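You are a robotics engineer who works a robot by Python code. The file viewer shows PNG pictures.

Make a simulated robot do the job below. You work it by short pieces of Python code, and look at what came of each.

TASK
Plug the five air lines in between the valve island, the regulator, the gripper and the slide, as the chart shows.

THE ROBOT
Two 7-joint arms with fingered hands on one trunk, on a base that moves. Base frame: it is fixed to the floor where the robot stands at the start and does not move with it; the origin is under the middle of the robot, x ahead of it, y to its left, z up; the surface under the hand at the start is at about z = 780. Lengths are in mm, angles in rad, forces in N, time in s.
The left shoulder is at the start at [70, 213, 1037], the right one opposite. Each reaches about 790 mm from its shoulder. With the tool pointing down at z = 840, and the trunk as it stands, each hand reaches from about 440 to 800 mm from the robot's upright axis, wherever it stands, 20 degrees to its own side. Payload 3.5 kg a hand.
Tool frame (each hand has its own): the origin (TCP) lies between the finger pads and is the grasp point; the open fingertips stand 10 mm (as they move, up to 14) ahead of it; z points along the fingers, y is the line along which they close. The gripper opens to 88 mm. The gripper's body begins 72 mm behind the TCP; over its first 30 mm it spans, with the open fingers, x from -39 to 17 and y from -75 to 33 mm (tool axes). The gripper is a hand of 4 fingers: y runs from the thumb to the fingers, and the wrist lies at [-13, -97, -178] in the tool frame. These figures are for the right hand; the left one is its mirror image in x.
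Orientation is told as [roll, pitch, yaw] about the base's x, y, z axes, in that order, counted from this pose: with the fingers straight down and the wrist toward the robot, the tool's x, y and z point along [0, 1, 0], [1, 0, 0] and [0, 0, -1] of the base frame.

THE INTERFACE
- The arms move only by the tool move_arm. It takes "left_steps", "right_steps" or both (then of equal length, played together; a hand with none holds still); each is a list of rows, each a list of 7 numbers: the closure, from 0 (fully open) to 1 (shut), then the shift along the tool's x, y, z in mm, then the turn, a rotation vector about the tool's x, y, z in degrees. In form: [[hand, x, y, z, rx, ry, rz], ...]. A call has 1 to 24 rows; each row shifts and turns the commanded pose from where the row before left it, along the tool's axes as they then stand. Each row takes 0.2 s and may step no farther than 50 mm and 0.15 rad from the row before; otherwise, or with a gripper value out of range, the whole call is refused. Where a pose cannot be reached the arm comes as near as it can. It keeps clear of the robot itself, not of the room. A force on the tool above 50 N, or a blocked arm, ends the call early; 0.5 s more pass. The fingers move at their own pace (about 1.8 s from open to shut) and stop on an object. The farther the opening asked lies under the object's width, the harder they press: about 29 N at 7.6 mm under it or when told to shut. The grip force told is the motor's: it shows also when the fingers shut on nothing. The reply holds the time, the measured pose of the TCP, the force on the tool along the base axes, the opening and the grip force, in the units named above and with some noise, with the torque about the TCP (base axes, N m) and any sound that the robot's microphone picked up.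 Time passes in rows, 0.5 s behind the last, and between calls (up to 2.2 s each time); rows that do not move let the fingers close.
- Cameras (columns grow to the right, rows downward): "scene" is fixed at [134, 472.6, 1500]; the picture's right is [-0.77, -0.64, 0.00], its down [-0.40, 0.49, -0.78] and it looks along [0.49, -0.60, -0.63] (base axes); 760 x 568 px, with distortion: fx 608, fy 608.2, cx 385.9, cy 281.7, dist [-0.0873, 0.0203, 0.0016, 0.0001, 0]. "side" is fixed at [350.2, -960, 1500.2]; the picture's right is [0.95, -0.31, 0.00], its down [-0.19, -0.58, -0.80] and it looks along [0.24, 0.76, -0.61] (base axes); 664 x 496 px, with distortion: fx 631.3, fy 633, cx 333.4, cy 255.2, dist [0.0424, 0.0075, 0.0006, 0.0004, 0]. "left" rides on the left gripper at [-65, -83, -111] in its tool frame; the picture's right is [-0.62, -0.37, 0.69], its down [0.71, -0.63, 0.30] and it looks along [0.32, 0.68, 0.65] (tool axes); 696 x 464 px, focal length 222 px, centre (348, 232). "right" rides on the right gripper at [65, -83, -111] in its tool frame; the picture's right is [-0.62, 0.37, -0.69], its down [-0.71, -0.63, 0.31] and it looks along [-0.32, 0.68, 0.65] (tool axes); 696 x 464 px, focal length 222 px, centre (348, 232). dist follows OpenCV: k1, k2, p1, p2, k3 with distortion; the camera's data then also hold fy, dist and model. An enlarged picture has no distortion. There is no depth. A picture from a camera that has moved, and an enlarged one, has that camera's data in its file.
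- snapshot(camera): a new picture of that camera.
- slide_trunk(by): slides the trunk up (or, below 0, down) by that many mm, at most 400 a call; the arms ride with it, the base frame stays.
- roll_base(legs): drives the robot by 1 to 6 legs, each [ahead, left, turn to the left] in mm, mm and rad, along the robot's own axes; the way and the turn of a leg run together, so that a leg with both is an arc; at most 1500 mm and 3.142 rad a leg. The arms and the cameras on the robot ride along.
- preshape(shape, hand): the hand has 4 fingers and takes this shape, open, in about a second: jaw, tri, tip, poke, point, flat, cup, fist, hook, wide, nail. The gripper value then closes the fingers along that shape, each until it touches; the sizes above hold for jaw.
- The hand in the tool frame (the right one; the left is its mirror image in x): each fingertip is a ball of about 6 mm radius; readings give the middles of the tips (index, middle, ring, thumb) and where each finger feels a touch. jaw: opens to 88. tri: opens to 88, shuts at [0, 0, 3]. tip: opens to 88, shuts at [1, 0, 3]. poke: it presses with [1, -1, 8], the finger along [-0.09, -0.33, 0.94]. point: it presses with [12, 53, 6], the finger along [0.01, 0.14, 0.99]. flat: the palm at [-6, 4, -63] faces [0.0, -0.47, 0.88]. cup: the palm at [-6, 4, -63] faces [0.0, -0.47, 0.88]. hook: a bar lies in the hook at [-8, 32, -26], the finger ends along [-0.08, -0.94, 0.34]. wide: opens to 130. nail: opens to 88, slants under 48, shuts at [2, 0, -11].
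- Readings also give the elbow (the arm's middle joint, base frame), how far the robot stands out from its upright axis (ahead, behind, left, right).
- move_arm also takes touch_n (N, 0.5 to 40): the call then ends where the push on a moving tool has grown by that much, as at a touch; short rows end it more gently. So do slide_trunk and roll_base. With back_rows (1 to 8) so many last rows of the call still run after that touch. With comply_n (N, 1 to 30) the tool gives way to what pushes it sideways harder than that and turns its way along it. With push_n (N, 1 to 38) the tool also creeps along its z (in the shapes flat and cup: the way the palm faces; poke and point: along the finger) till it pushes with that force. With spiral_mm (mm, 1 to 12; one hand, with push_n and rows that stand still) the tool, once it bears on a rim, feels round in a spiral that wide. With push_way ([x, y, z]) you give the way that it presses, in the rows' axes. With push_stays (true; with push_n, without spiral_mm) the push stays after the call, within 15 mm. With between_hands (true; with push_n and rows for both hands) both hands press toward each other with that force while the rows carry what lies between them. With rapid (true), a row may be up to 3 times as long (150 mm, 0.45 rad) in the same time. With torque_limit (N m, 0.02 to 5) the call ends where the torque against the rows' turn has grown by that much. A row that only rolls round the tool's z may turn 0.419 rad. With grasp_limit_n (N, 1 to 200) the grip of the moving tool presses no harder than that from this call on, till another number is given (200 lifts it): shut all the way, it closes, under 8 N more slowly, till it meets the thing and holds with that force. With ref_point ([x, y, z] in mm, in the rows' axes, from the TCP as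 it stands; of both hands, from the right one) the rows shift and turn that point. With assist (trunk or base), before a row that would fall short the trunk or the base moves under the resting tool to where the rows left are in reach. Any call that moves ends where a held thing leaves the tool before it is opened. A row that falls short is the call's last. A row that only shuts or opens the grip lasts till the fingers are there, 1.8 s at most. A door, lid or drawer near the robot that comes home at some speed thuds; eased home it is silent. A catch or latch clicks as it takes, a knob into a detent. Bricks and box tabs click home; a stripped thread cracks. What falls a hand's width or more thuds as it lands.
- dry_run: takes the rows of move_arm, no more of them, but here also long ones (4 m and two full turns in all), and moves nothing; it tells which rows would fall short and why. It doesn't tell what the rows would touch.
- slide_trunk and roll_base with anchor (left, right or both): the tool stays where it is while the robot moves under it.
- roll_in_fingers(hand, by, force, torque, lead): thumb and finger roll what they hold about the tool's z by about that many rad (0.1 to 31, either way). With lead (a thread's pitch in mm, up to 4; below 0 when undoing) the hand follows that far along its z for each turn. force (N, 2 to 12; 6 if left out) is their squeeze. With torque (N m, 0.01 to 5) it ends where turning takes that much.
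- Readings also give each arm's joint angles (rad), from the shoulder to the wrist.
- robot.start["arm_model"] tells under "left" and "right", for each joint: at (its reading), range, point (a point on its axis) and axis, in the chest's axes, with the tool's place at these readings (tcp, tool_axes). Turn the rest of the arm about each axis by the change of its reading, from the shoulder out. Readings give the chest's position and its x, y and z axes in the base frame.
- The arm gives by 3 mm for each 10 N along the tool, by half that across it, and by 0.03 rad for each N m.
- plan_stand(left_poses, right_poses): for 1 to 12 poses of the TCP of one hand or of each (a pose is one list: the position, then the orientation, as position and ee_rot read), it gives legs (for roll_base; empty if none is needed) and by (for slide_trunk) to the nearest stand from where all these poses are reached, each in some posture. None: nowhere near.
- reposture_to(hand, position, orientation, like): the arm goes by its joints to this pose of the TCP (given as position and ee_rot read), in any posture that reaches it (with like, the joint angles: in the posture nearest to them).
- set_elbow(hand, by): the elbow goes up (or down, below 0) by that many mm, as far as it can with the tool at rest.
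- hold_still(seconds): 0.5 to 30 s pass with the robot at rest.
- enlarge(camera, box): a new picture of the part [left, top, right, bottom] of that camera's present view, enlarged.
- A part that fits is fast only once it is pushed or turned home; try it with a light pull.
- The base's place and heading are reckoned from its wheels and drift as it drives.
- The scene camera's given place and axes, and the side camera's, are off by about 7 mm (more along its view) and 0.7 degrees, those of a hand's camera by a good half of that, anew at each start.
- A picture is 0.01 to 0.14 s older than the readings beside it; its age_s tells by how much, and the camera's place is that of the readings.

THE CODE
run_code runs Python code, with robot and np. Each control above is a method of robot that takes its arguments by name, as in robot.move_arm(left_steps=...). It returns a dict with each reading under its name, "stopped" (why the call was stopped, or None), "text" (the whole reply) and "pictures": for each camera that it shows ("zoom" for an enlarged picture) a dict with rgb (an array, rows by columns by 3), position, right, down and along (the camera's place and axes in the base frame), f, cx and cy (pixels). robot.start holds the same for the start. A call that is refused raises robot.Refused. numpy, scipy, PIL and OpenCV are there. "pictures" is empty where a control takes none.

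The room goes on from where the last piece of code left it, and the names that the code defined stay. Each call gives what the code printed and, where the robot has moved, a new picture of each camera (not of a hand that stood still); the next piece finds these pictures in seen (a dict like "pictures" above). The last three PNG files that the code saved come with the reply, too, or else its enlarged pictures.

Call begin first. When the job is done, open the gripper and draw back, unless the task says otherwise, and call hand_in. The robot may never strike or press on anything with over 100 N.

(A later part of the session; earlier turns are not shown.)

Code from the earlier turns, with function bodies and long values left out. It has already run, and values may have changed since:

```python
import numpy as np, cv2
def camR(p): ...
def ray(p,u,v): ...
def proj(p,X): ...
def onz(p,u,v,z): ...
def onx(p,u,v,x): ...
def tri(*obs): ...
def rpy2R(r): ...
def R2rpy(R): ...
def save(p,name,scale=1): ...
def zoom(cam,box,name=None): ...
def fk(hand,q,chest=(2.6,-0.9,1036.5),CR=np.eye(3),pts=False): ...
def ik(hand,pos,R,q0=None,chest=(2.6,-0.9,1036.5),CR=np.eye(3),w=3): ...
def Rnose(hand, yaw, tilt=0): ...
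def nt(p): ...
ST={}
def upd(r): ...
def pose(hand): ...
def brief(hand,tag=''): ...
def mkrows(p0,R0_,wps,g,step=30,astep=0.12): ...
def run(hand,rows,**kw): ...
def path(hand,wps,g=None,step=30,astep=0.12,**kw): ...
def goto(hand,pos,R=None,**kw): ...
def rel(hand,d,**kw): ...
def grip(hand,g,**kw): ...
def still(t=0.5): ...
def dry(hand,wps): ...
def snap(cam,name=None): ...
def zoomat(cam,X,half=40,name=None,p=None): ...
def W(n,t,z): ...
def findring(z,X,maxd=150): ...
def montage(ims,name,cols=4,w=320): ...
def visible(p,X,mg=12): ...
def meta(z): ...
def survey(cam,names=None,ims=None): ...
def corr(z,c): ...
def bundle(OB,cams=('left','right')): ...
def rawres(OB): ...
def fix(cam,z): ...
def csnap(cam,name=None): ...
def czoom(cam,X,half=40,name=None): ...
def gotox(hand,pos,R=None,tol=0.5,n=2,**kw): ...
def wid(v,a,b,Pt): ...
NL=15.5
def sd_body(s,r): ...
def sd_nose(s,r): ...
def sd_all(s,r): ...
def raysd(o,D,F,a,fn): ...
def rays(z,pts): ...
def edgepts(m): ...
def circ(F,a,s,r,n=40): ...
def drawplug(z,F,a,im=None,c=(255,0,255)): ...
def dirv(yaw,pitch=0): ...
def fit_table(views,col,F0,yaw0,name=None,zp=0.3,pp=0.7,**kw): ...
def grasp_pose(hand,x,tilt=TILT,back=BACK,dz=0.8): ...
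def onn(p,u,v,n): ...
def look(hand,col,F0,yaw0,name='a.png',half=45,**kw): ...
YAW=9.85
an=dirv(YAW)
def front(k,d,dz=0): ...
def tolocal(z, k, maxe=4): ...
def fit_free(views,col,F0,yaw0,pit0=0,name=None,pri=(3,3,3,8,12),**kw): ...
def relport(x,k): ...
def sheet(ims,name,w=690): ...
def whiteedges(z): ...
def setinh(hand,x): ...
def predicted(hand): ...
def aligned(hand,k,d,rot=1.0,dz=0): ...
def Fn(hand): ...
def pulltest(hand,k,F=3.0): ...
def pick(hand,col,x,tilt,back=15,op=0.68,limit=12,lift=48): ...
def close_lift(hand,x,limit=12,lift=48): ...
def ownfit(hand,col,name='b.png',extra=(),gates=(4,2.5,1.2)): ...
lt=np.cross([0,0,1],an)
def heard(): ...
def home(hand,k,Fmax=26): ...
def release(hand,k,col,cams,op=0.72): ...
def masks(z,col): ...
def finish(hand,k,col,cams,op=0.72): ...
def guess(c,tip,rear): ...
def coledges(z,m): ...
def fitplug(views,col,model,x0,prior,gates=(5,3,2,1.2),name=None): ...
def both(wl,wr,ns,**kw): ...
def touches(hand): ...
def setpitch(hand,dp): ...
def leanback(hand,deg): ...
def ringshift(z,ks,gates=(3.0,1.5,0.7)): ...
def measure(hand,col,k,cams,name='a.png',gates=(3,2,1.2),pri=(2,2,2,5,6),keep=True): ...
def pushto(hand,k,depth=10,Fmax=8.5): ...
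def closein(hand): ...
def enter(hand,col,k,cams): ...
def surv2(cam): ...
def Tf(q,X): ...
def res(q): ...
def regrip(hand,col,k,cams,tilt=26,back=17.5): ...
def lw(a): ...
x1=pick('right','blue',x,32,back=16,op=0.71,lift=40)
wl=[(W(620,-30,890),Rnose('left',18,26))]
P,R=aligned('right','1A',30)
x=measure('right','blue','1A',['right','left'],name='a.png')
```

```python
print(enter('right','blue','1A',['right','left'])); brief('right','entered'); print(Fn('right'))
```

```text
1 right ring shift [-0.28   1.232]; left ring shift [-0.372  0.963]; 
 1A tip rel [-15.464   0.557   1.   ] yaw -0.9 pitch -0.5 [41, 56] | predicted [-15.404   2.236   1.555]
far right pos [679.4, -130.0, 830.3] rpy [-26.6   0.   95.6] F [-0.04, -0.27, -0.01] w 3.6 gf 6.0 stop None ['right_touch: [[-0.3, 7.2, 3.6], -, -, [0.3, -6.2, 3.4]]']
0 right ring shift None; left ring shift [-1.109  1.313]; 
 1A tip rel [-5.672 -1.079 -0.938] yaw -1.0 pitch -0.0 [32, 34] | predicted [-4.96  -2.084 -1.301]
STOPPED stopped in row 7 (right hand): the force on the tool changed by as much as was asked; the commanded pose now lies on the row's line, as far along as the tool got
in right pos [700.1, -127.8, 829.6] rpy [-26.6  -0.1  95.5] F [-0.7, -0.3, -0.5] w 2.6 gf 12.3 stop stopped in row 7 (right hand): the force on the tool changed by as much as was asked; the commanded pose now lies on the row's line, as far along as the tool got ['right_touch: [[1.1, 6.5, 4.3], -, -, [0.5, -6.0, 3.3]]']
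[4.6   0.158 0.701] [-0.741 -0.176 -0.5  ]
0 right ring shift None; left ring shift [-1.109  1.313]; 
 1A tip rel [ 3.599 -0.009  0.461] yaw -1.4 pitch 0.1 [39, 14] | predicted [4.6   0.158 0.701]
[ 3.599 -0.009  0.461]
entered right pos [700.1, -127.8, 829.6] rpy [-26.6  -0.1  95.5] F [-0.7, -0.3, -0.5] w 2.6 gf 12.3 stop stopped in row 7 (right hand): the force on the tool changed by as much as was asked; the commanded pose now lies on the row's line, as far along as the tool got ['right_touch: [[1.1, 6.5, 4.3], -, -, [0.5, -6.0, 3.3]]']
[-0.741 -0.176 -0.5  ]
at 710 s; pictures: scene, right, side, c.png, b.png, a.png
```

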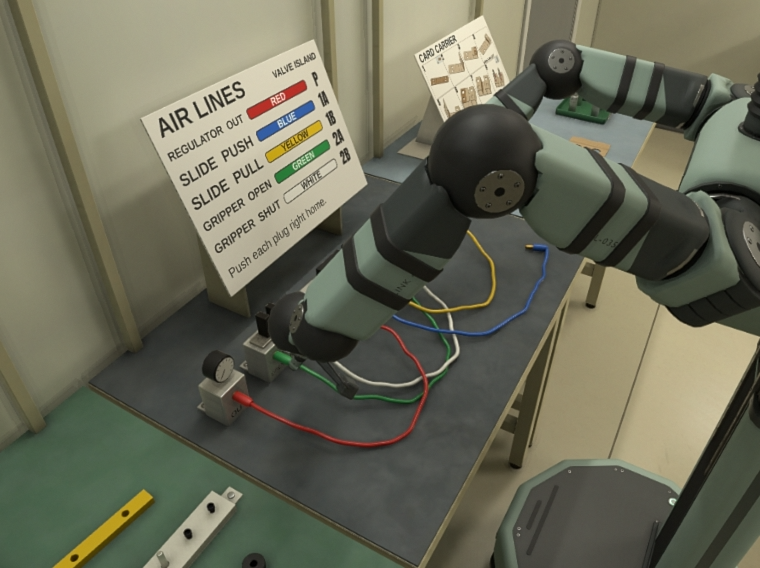

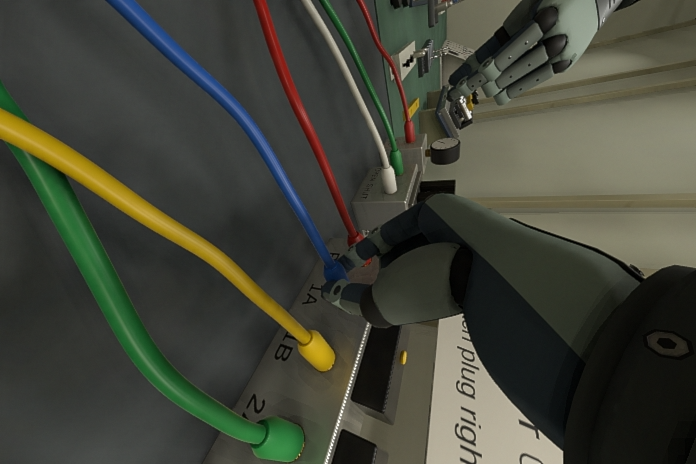

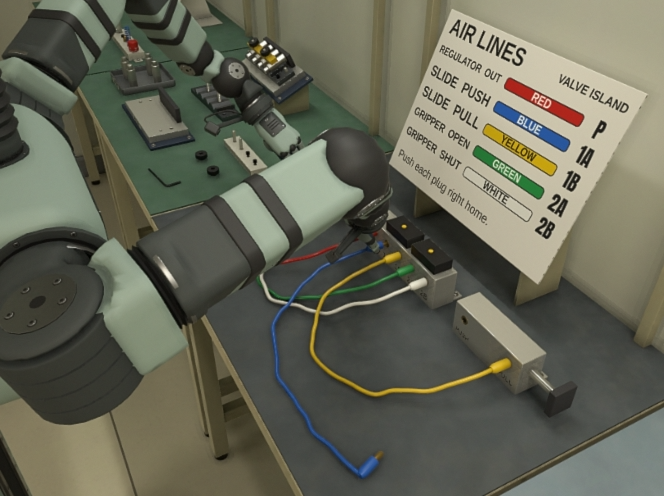

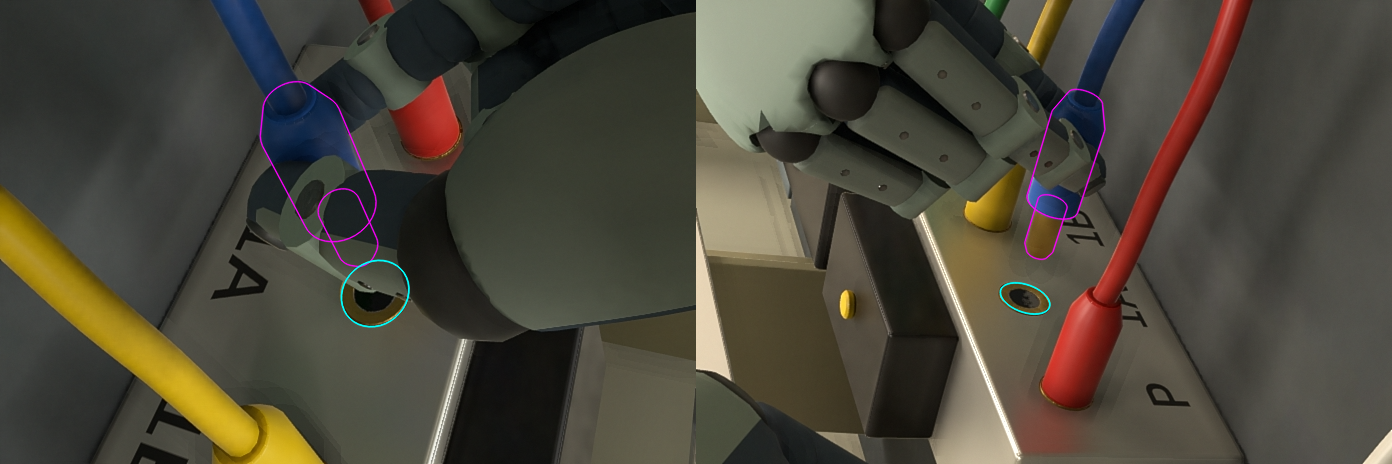

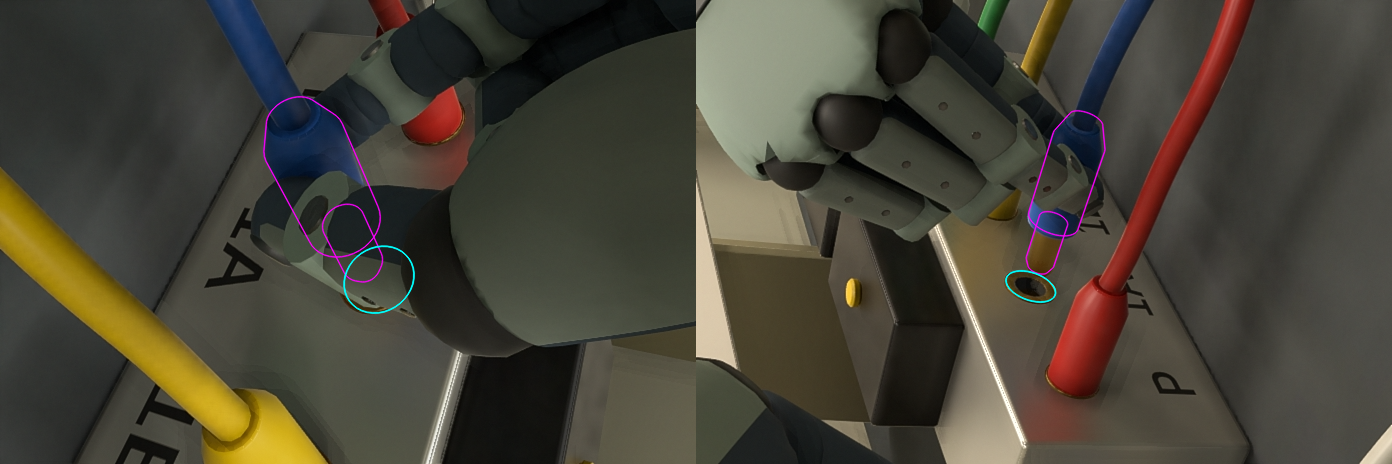

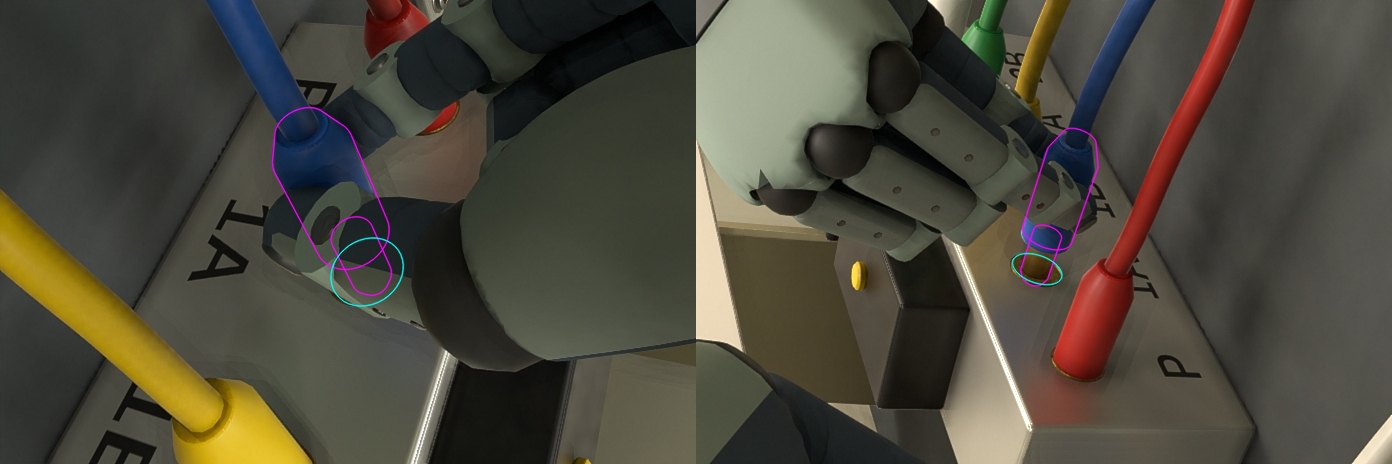

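```python
b=csnap('side'); xB2=guess(b,(381,453),(363,474))
ok=home('right','1A',Fmax=19); print(ok); brief('right','home')
b=csnap('side')
```

```text
guess [ 458.564 -600.827  786.7  ] 33.07035349544521 39.673936280214626
grip 13.0 [-1.18  -0.364 -0.22 ] []
   [3.844 0.94  0.797] [-4.305  0.341 -0.6  ] 28.7 ['[[0.8, 7.0, 3.3], -, -, [1.0, -5.3, 3.8]]'] [] 
   [5.272 1.771 1.927] [-5.565  1.271 -0.2  ] 28.3 ['[[1.2, 7.0, 4.3], -, -, [0.5, -6.2, 2.9]]'] [] 
   [6.627 1.36  2.391] [-3.808  0.864 -0.3  ] 28.8 ['[[1.1, 7.3, 4.6], -, -, [2.0, -5.7, 3.1]]'] [] 
   [7.574 0.383 2.691] [-4.991  1.07  -0.3  ] 29.3 ['[[1.6, 7.3, 4.1], -, -, [0.7, -6.9, 2.1]]'] [] 
   [8.84  1.263 0.252] [-9.475 -0.791 -0.1  ] 29.0 ['[[0.5, 6.7, 3.8], -, -, [1.1, -6.3, 2.3]]'] [] 
   [9.178 1.558 0.089] [-11.081  -2.44    0.3  ] 28.9 ['[[1.1, 6.2, 4.5], -, -, [1.4, -6.0, 2.5]]'] [] 
   [ 9.768  1.067 -0.618] [-13.017  -1.901   1.8  ] 28.8 ['[[1.2, 6.4, 3.7], -, -, [0.6, -6.3, 2.4]]'] [] 
   [ 9.88   2.92  -0.315] [-14.019  -1.829   0.6  ] 28.9 ['[[1.2, 6.1, 4.6], -, -, [2.2, -7.0, 3.5]]'] [] 
   [11.44   2.028  1.114] [-17.502  -1.427   1.4  ] 28.7 ['[[1.6, 6.1, 4.2], -, -, [1.3, -7.4, 3.5]]'] [] 
   [12.834  2.063  0.582] [-17.807  -0.258   0.1  ] 29.7 ['[[1.4, 5.5, 3.6], -, -, [2.4, -6.9, 3.3]]'] [] 
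   [14.987  1.107  1.112] [-19.126  -0.841   0.9  ] 28.6 ['[[0.7, 6.0, 4.3], -, -, [5.2, -7.0, 2.5]]'] [] 
False
home right pos [711.3, -125.3, 830.8] rpy [-25.7   0.1  96.5] F [-18.7, -4.1, 0.9] w 3.4 gf 28.6 stop None ['right_touch: [[0.7, 6.0, 4.3], -, -, [5.2, -7.0, 2.5]]']
at 721 s; pictures: scene, right, side
```

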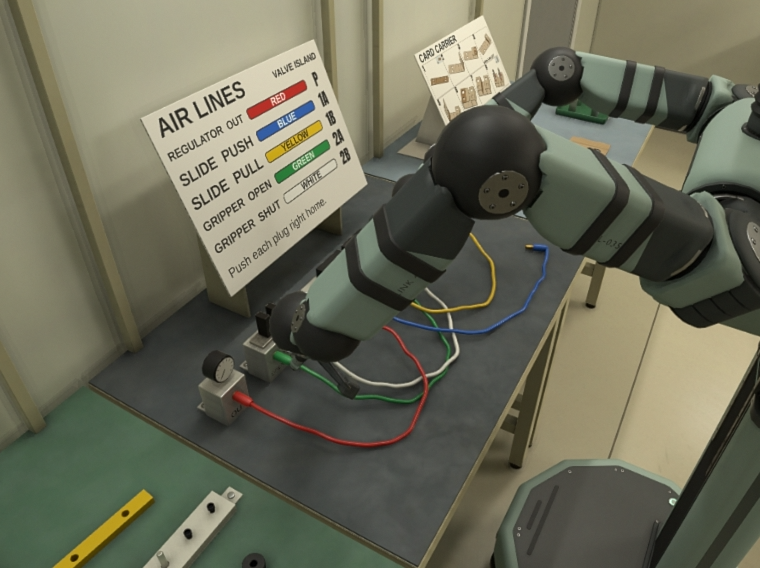

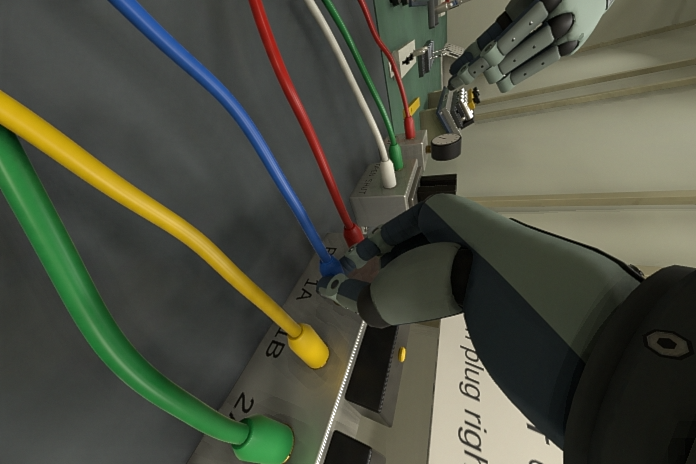

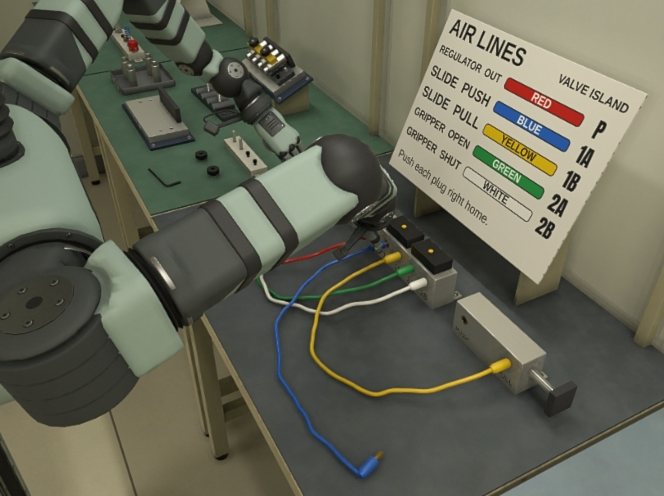

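```python
rel('right',-an*3.0,step=1); still(); print(Fn('right'),ST['right_fingertips'])
setinh('right',np.r_[front('1A',NL-9),YAW,0])
x=measure('right','blue','1A',['right','left'],name='a.png',gates=(5,3,1.5))
z1=czoom('left',front('1A',10),35,'b.png')
```

```text
[-14.428  -0.672  -0.29 ] [[0.9, 7.2, 4.1], [-7.0, -1.3, -50.4], [-20.7, -3.9, -54.7], [5.0, -10.0, 3.0]]
0 right ring shift None; left ring shift None; 
 1A tip rel [10.705 -1.109 -3.217] yaw -4.9 pitch -4.3 [59, 10] | predicted [9. 0. 0.]
at 722 s; pictures: scene, side, a.png, b.png
```

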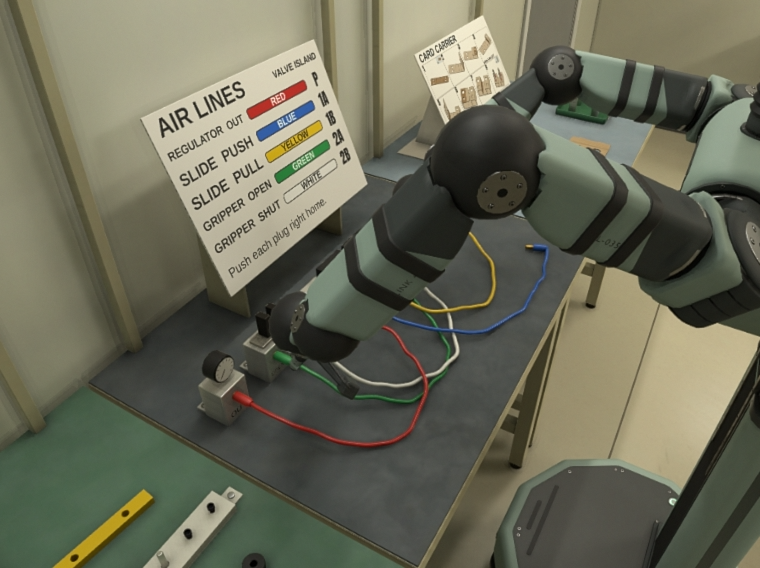

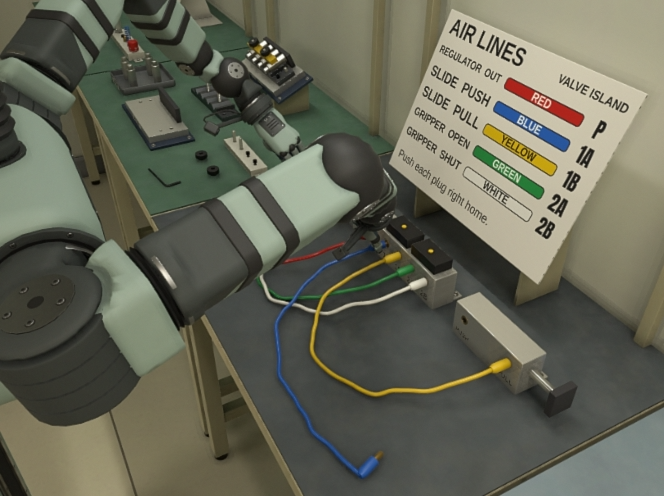

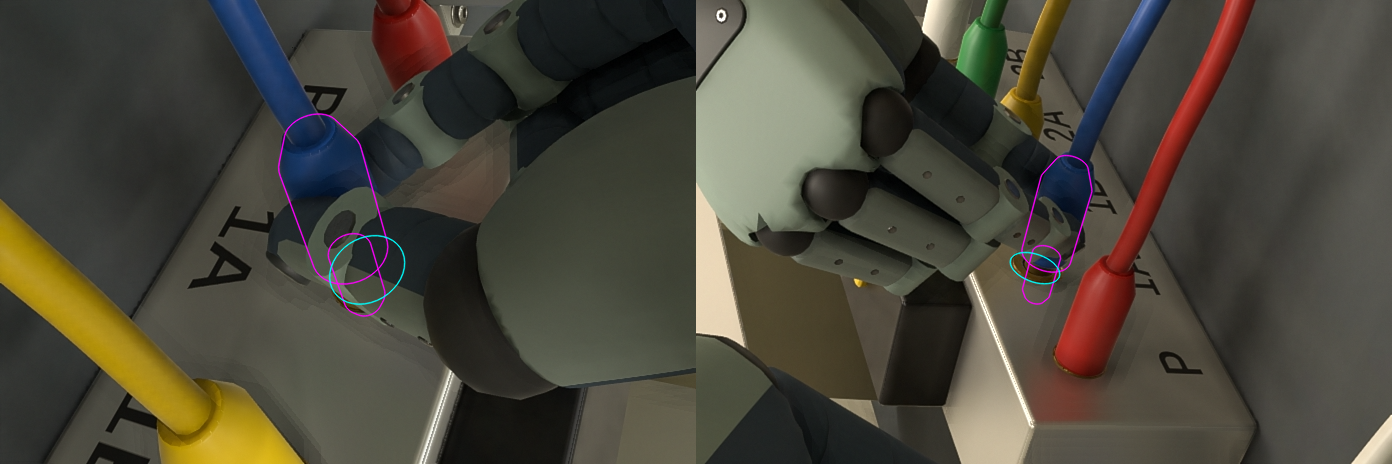

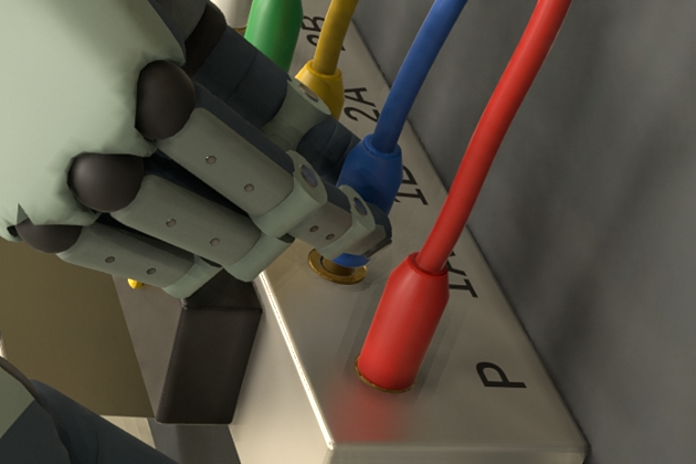

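```python
for i in range(5):
    if Fn('right')[0]>-5: break
    rel('right',-an*2.0,step=1); still(); print(Fn('right'))
setinh('right',np.r_[front('1A',NL-10),YAW,0])
off=regrip('right','blue','1A',['right','left'],tilt=26); print(off)
```

```text
[-12.894   0.27   -0.19 ]
[-9.052  1.937 -0.24 ]
[-6.887 -0.093  1.32 ]
[-5.089  0.386 -0.98 ]
[-1.269  1.692 -1.01 ]
0 right ring shift None; left ring shift None; 
 1A tip rel [ 7.711 -0.044  1.305] yaw -3.0 pitch 0.5 [42, 9] | predicted [10. -0.  0.]
too shallow
False
at 729 s; pictures: scene, side, b.png
```

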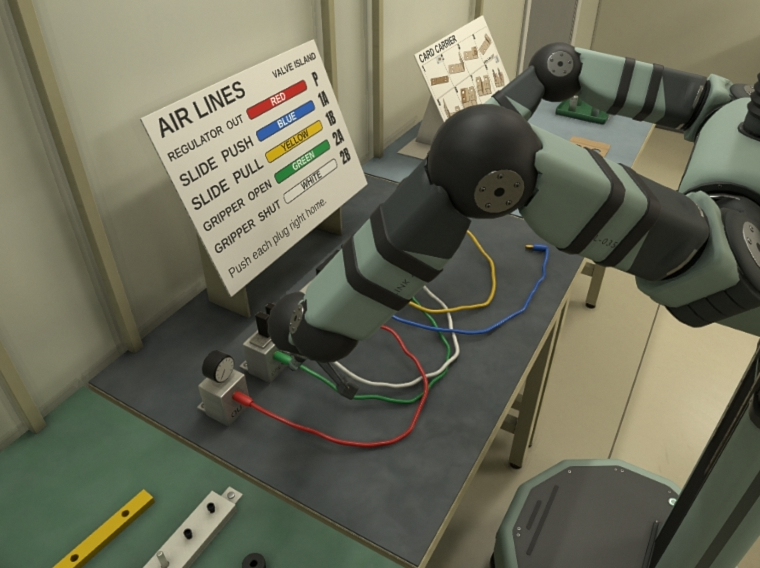

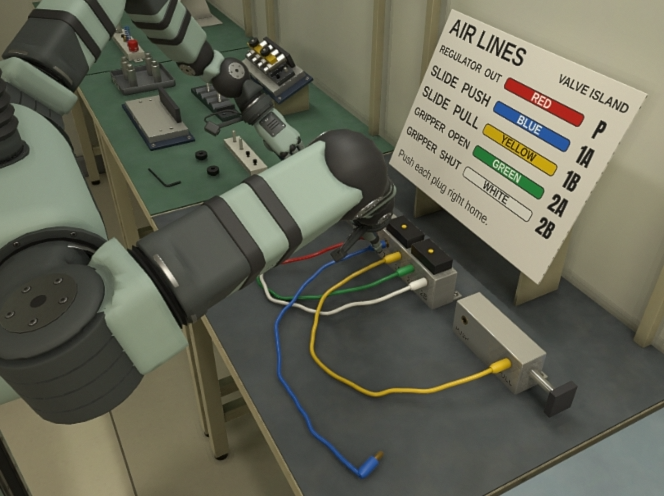

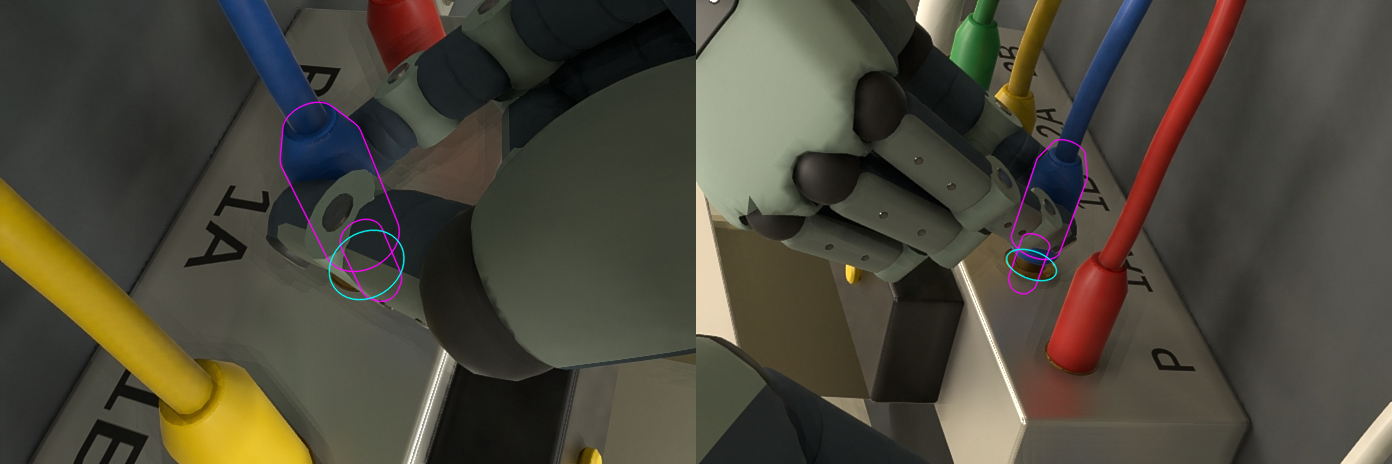

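```python
p,R=pose('right'); print(ST['right_fingertips'])
from scipy.spatial.transform import Rotation as Rot_
Q=Rot_.from_euler('z',3.5,degrees=True).as_matrix(); C=front('1A',2)
goto('right',C+Q@(p-C)+an*2.5,Q@R,step=1,astep=0.015,touch_n=8); still(); print(Fn('right'),ST['right_fingertips'])
z1=czoom('left',front('1A',6),18,'b.png')
```

```text
[[0.5, 8.8, 4.0], [-7.0, -1.3, -50.4], [-20.7, -3.9, -54.7], [3.0, -9.2, 1.7]]
[-4.042  1.737 -0.7  ] [[0.5, 8.8, 4.0], [-7.0, -1.3, -50.4], [-20.7, -3.9, -54.7], [4.2, -8.5, 2.6]]
at 731 s; pictures: scene, right, side, b.png
```

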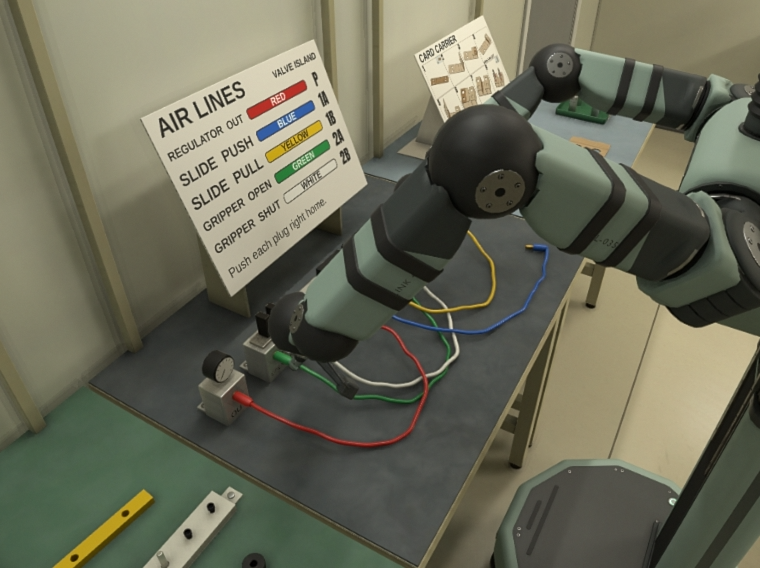

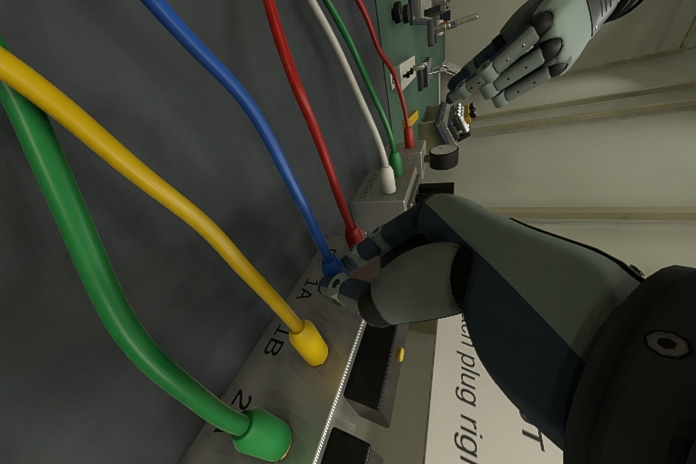

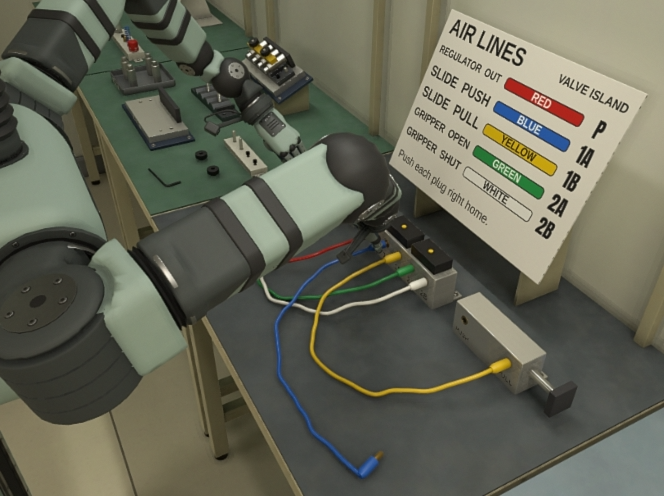

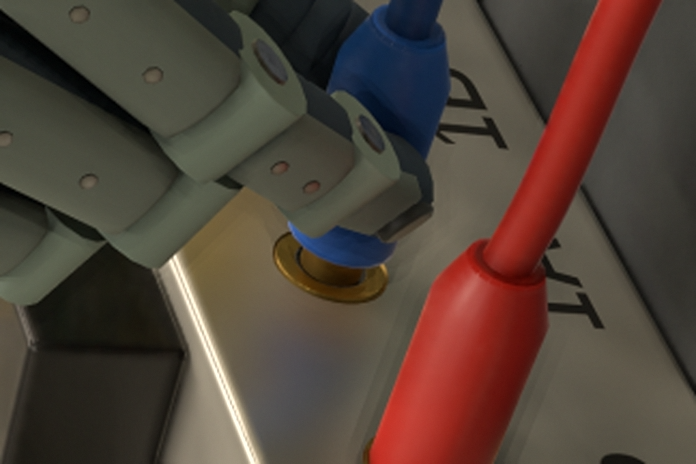

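```python
hand,col,k,cams='right','blue','1A',['right','left']; d=10.3; back=17.5
rel(hand,-an*1.0); grip(hand,0.77)
R=Rnose(hand,YAW,26); G=front(k,NL-d+back)-3.5*lt*0
p,R0=pose(hand); print('move', [(G-R@np.array([0,-0.3,3.])-p)@v for v in (an,lt,np.array([0,0,1]))])
still(); setinh(hand,np.r_[front(k,NL-d),YAW,0]); x=measure(hand,col,k,cams,name='a.png'); brief(hand,'open'); print(ST['right_fingertips'])
```

```text
move [np.float64(-1.903634999384078), np.float64(-2.2291091090603357), np.float64(-3.2317648508951606)]
0 right ring shift None; left ring shift None; 
 1A tip rel [10.304 -0.87  -0.607] yaw 0.2 pitch 0.0 [8, 0] | predicted [10.3  0.   0. ]
open right pos [708.1, -124.9, 830.0] rpy [-26.6  -0.2  99. ] F [0.12, -0.22, 0.05] w 23.7 gf 0.0 stop None []
[[-0.4, 17.1, 3.1], [-6.9, -3.1, -40.1], [-20.5, -6.1, -46.3], [0.5, -17.9, 1.9]]
at 734 s; pictures: scene, right, side, a.png
```

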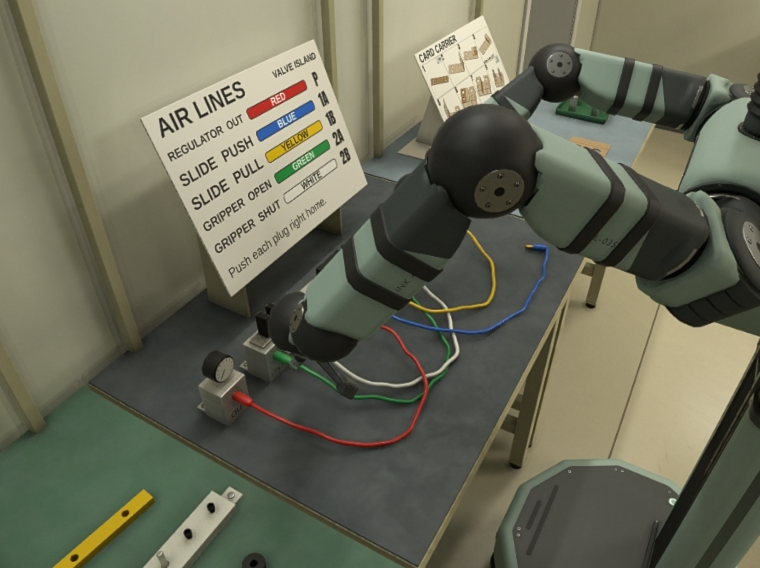

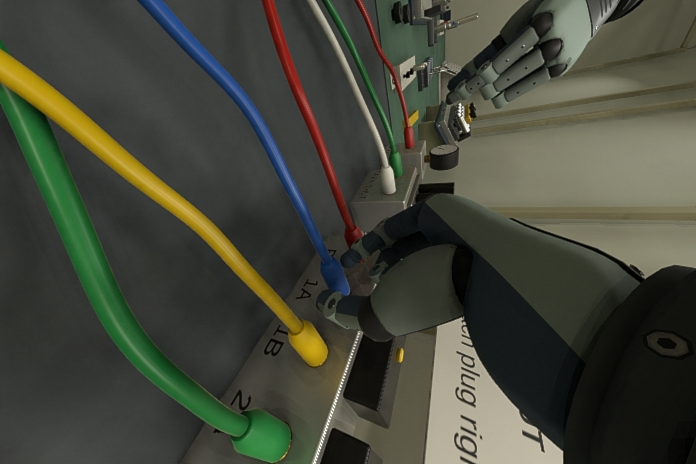

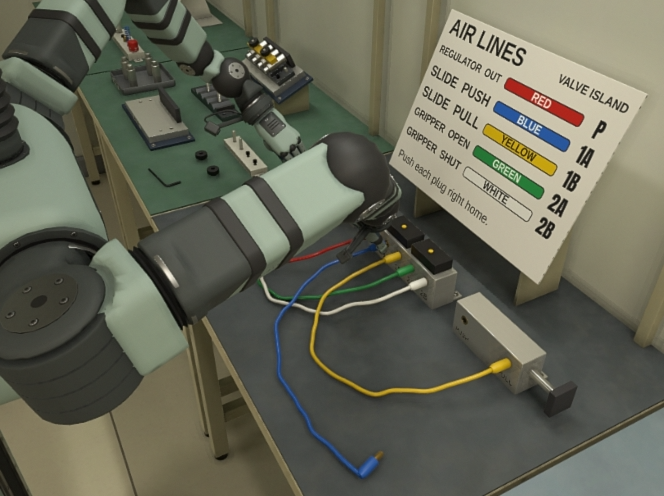

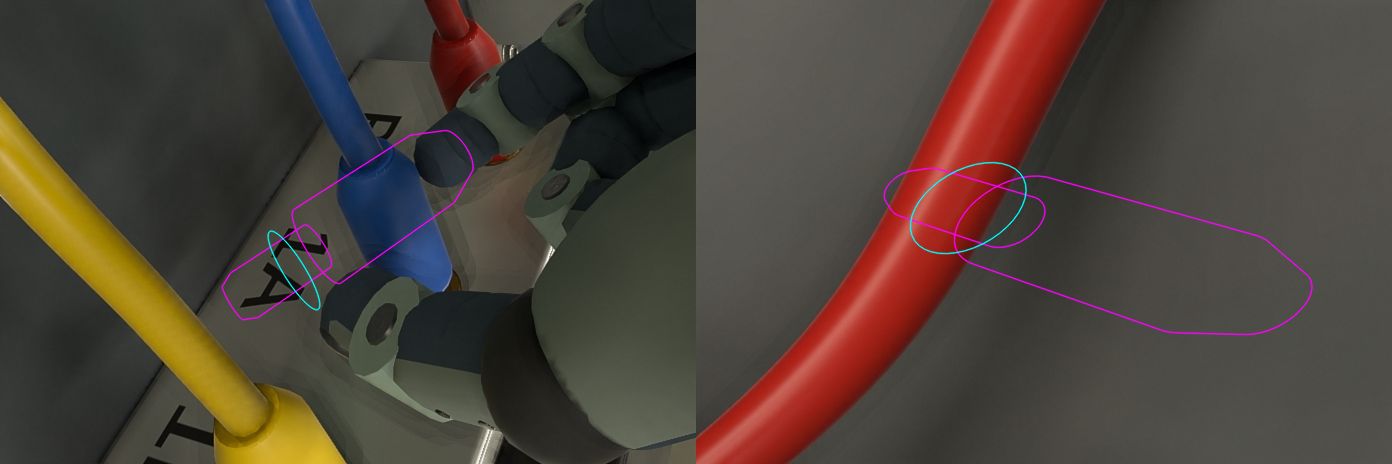

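```python
import types,dis
def gl(code):
    s={i.argval for i in dis.get_instructions(code) if i.opname=='LOAD_GLOBAL'}
    for c_ in code.co_consts:
        if isinstance(c_,types.CodeType): s|=gl(c_)
    return s
mine=set('Q C G d k back hand col cams R0 a b c x z1 ok off P wl wps cands v f yaw tilt px nme i x0 x1 xg p R k_ xB2'.split())
for nm_,fn_ in list(globals().items()):
    if isinstance(fn_,types.FunctionType) and fn_.__globals__ is globals():
        u_=gl(fn_.__code__)&mine
        if u_: print(nm_,u_)
print(R0)
```

```text
rpy2R {'R0'}
R2rpy {'R0'}
[[-0.883 -0.157  0.442]
 [-0.138  0.988  0.074]
 [-0.448  0.004 -0.894]]
at 734 s; pictures: none, as the robot has not moved
```

```python
R0=np.array([[0,1,0],[1,0,0],[0,0,-1.]])
still(); print(pose('right')); print(Rnose('right',YAW,26))
setinh(hand,np.r_[front(k,NL-10),YAW,0]); x=measure(hand,col,k,cams,name='a.png')
p,R=pose(hand); G=front(k,NL-10+17.5); z=czoom(hand,G,50); xo,ng=fitplug([z],col,lambda q,i:(x[:3]+q,an),[0,0,0],[1.5,1.5,1.5],gates=(4,2,1.2),name='c.png')
off=x[:3]+xo-17.5*an-(p+R@np.array([0,-0.3,3.])); print('offset of plug from pinch (n,t,z)',np.array([off@an,off@lt,off[2]]),ng)
```

```text
(array([ 708. , -124.9,  830. ]), array([[-0.883, -0.157,  0.442],
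       [-0.138,  0.988,  0.074],
       [-0.448,  0.004, -0.894]]))
[[-0.886 -0.171  0.432]
 [-0.154  0.985  0.075]
 [-0.438 -0.    -0.899]]
0 right ring shift None; left ring shift None; 
 1A tip rel [ 8.013  0.907 -0.224] yaw -1.1 pitch -0.3 [57, 5] | predicted [10. -0.  0.]
offset of plug from pinch (n,t,z) [-4.111 -0.355 -3.322] [54]
at 735 s; pictures: scene, side, a.png, c.png
```

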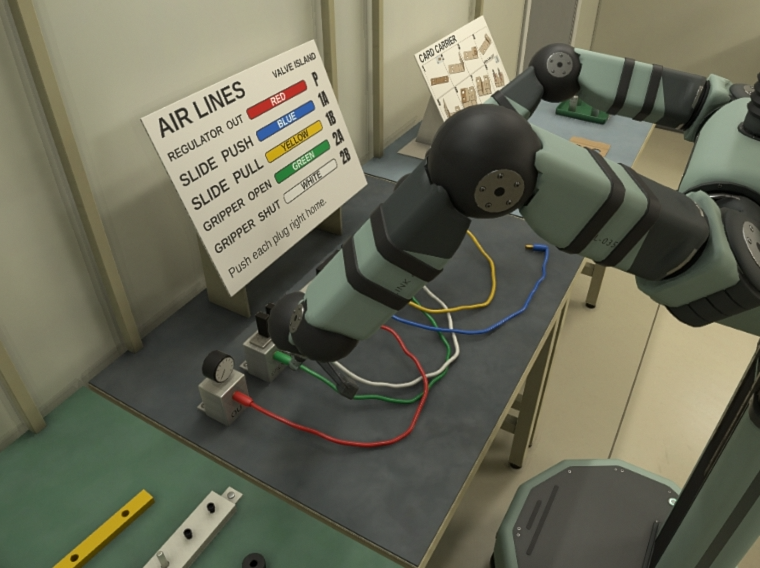

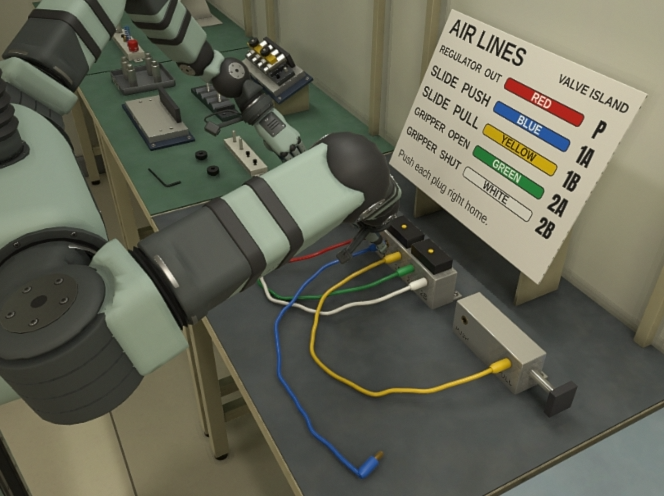

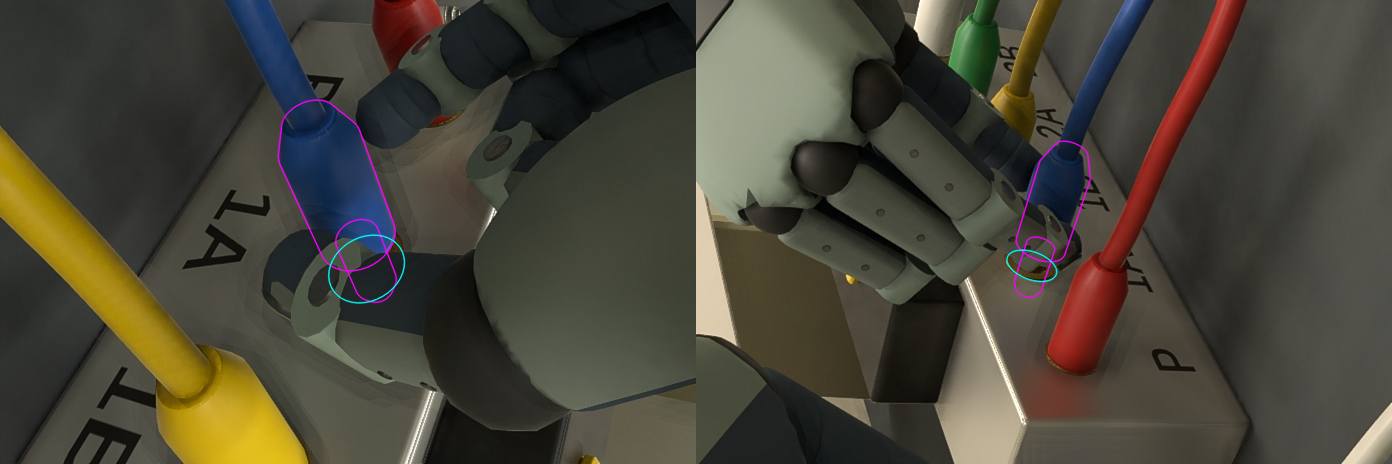

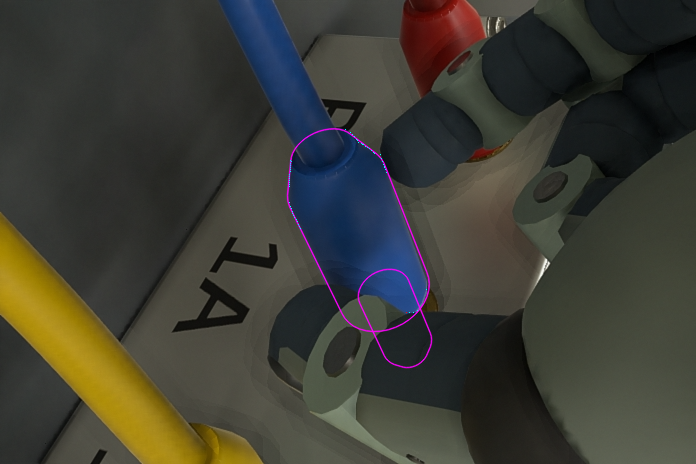

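```python
gotox('right',p+off*np.array([1,1,0.9]),Rnose('right',YAW,26),step=2,astep=0.02,touch_n=4) if False else goto('right',p+off*np.array([1,1,0.9]),Rnose('right',YAW,26),step=2,astep=0.02,touch_n=4)
still(); brief('right','recentred')
p,R=pose('right'); z=czoom('right',G,50); xo,ng=fitplug([z],'blue',lambda q,i:(x[:3]+q,an),[0,0,0],[1.5,1.5,1.5],gates=(4,2,1.2),name='c.png')
off=x[:3]+xo-17.5*an-(p+R@np.array([0,-0.3,3.])); print('offset',np.array([off@an,off@lt,off[2]]),ng)
if np.linalg.norm(off)<2:
    closein('right'); setinh('right',np.r_[front('1A',5.7),YAW,0])
    ok=home('right','1A',Fmax=19); print(ok)
```

```text
recentred right pos [705.9, -129.1, 828.5] rpy [-26.    0.2 100. ] F [-0.16, 0.13, -0.08] w 23.7 gf 0.0 stop None []
offset [-0.928  2.014 -1.19 ] [56]
at 736 s; pictures: scene, side, c.png
```

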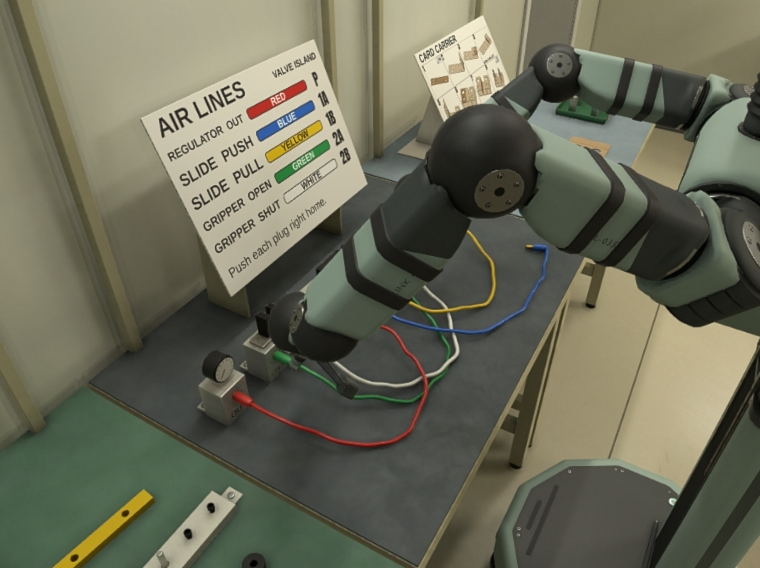

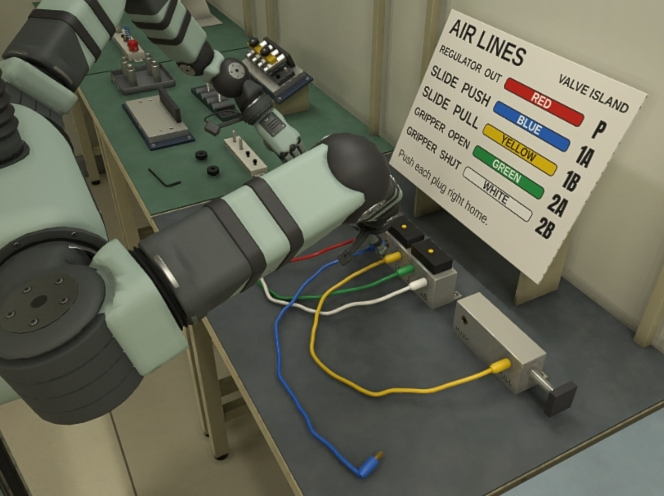

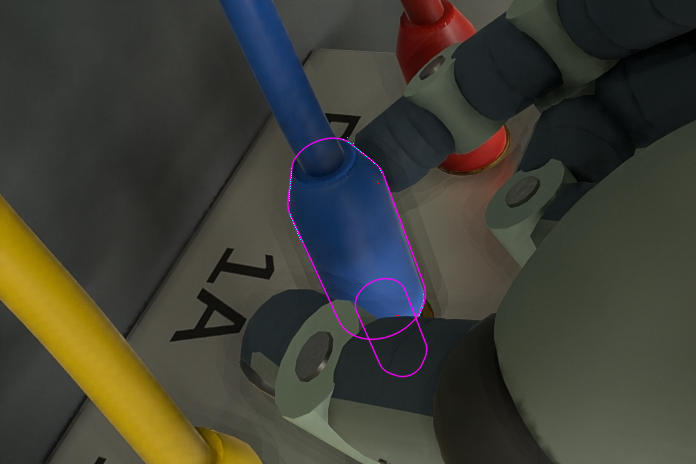

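```python
rel('right',off*np.array([1,1,1.2]),step=2); still(); brief('right','recentred')
p,R=pose('right'); z=czoom('right',G,50); xo,ng=fitplug([z],'blue',lambda q,i:(x[:3]+q,an),[0,0,0],[1.5,1.5,1.5],gates=(4,2,1.2),name='c.png')
off=x[:3]+xo-17.5*an-(p+R@np.array([0,-0.3,3.])); print('offset',np.array([off@an,off@lt,off[2]]),ng)
if np.linalg.norm(off)<2.2:
    closein('right'); setinh('right',np.r_[front('1A',5.7),YAW,0])
    ok=home('right','1A',Fmax=19); print(ok)
```

```text
recentred right pos [704.3, -126.1, 827.4] rpy [-26.    0.2 100. ] F [-0.22, 0.13, 0.2] w 23.7 gf 0.0 stop None []
offset [ 0.529 -0.15   0.565] [31]
[-0.042  0.048  0.16 ] ['[[1.0, 4.1, 3.1], -, -, [0.6, -8.0, 2.4]]'] 10.7
grip 28.8 [ 0.433 -1.303 -0.03 ] []
   [10.21   0.     0.096] [-3.002 -1.509  0.7  ] 29.5 ['[[1.2, 5.9, 2.8], -, -, [1.2, -7.6, 2.2]]'] [] 
   [10.622  0.06  -0.1  ] [-4.549 -1.646  0.5  ] 29.6 ['[[1.0, 5.8, 3.2], -, -, [1.4, -8.1, 2.2]]'] [] 
   [12.715  1.129 -1.475] [-6.849 -1.45   0.5  ] 29.1 ['[[0.7, 6.2, 3.3], -, -, [0.8, -7.3, 1.6]]'] [] 
   [12.052 -0.209 -1.553] [-9.638 -0.56   0.1  ] 29.0 ['[[0.4, 5.9, 3.4], -, -, [2.4, -7.2, 2.6]]'] [] 
   [12.713  0.121 -1.555] [-12.529  -0.26   -0.3  ] 29.2 ['[[1.1, 6.6, 3.4], -, -, [2.4, -7.3, 1.7]]'] [] 
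   [13.032  0.331 -1.594] [-14.671  -0.904   0.1  ] 29.1 ['[[1.0, 5.7, 3.1], -, -, [2.1, -7.0, 2.4]]'] [] 
   [18.639  0.474 -0.794] [-12.7    -1.246   0.4  ] 29.0 ['[[0.9, 6.0, 2.5], -, -, [2.3, -7.4, 1.8]]'] ['heard: snap'] 
True
at 746 s; pictures: scene, right, side, c.png
```

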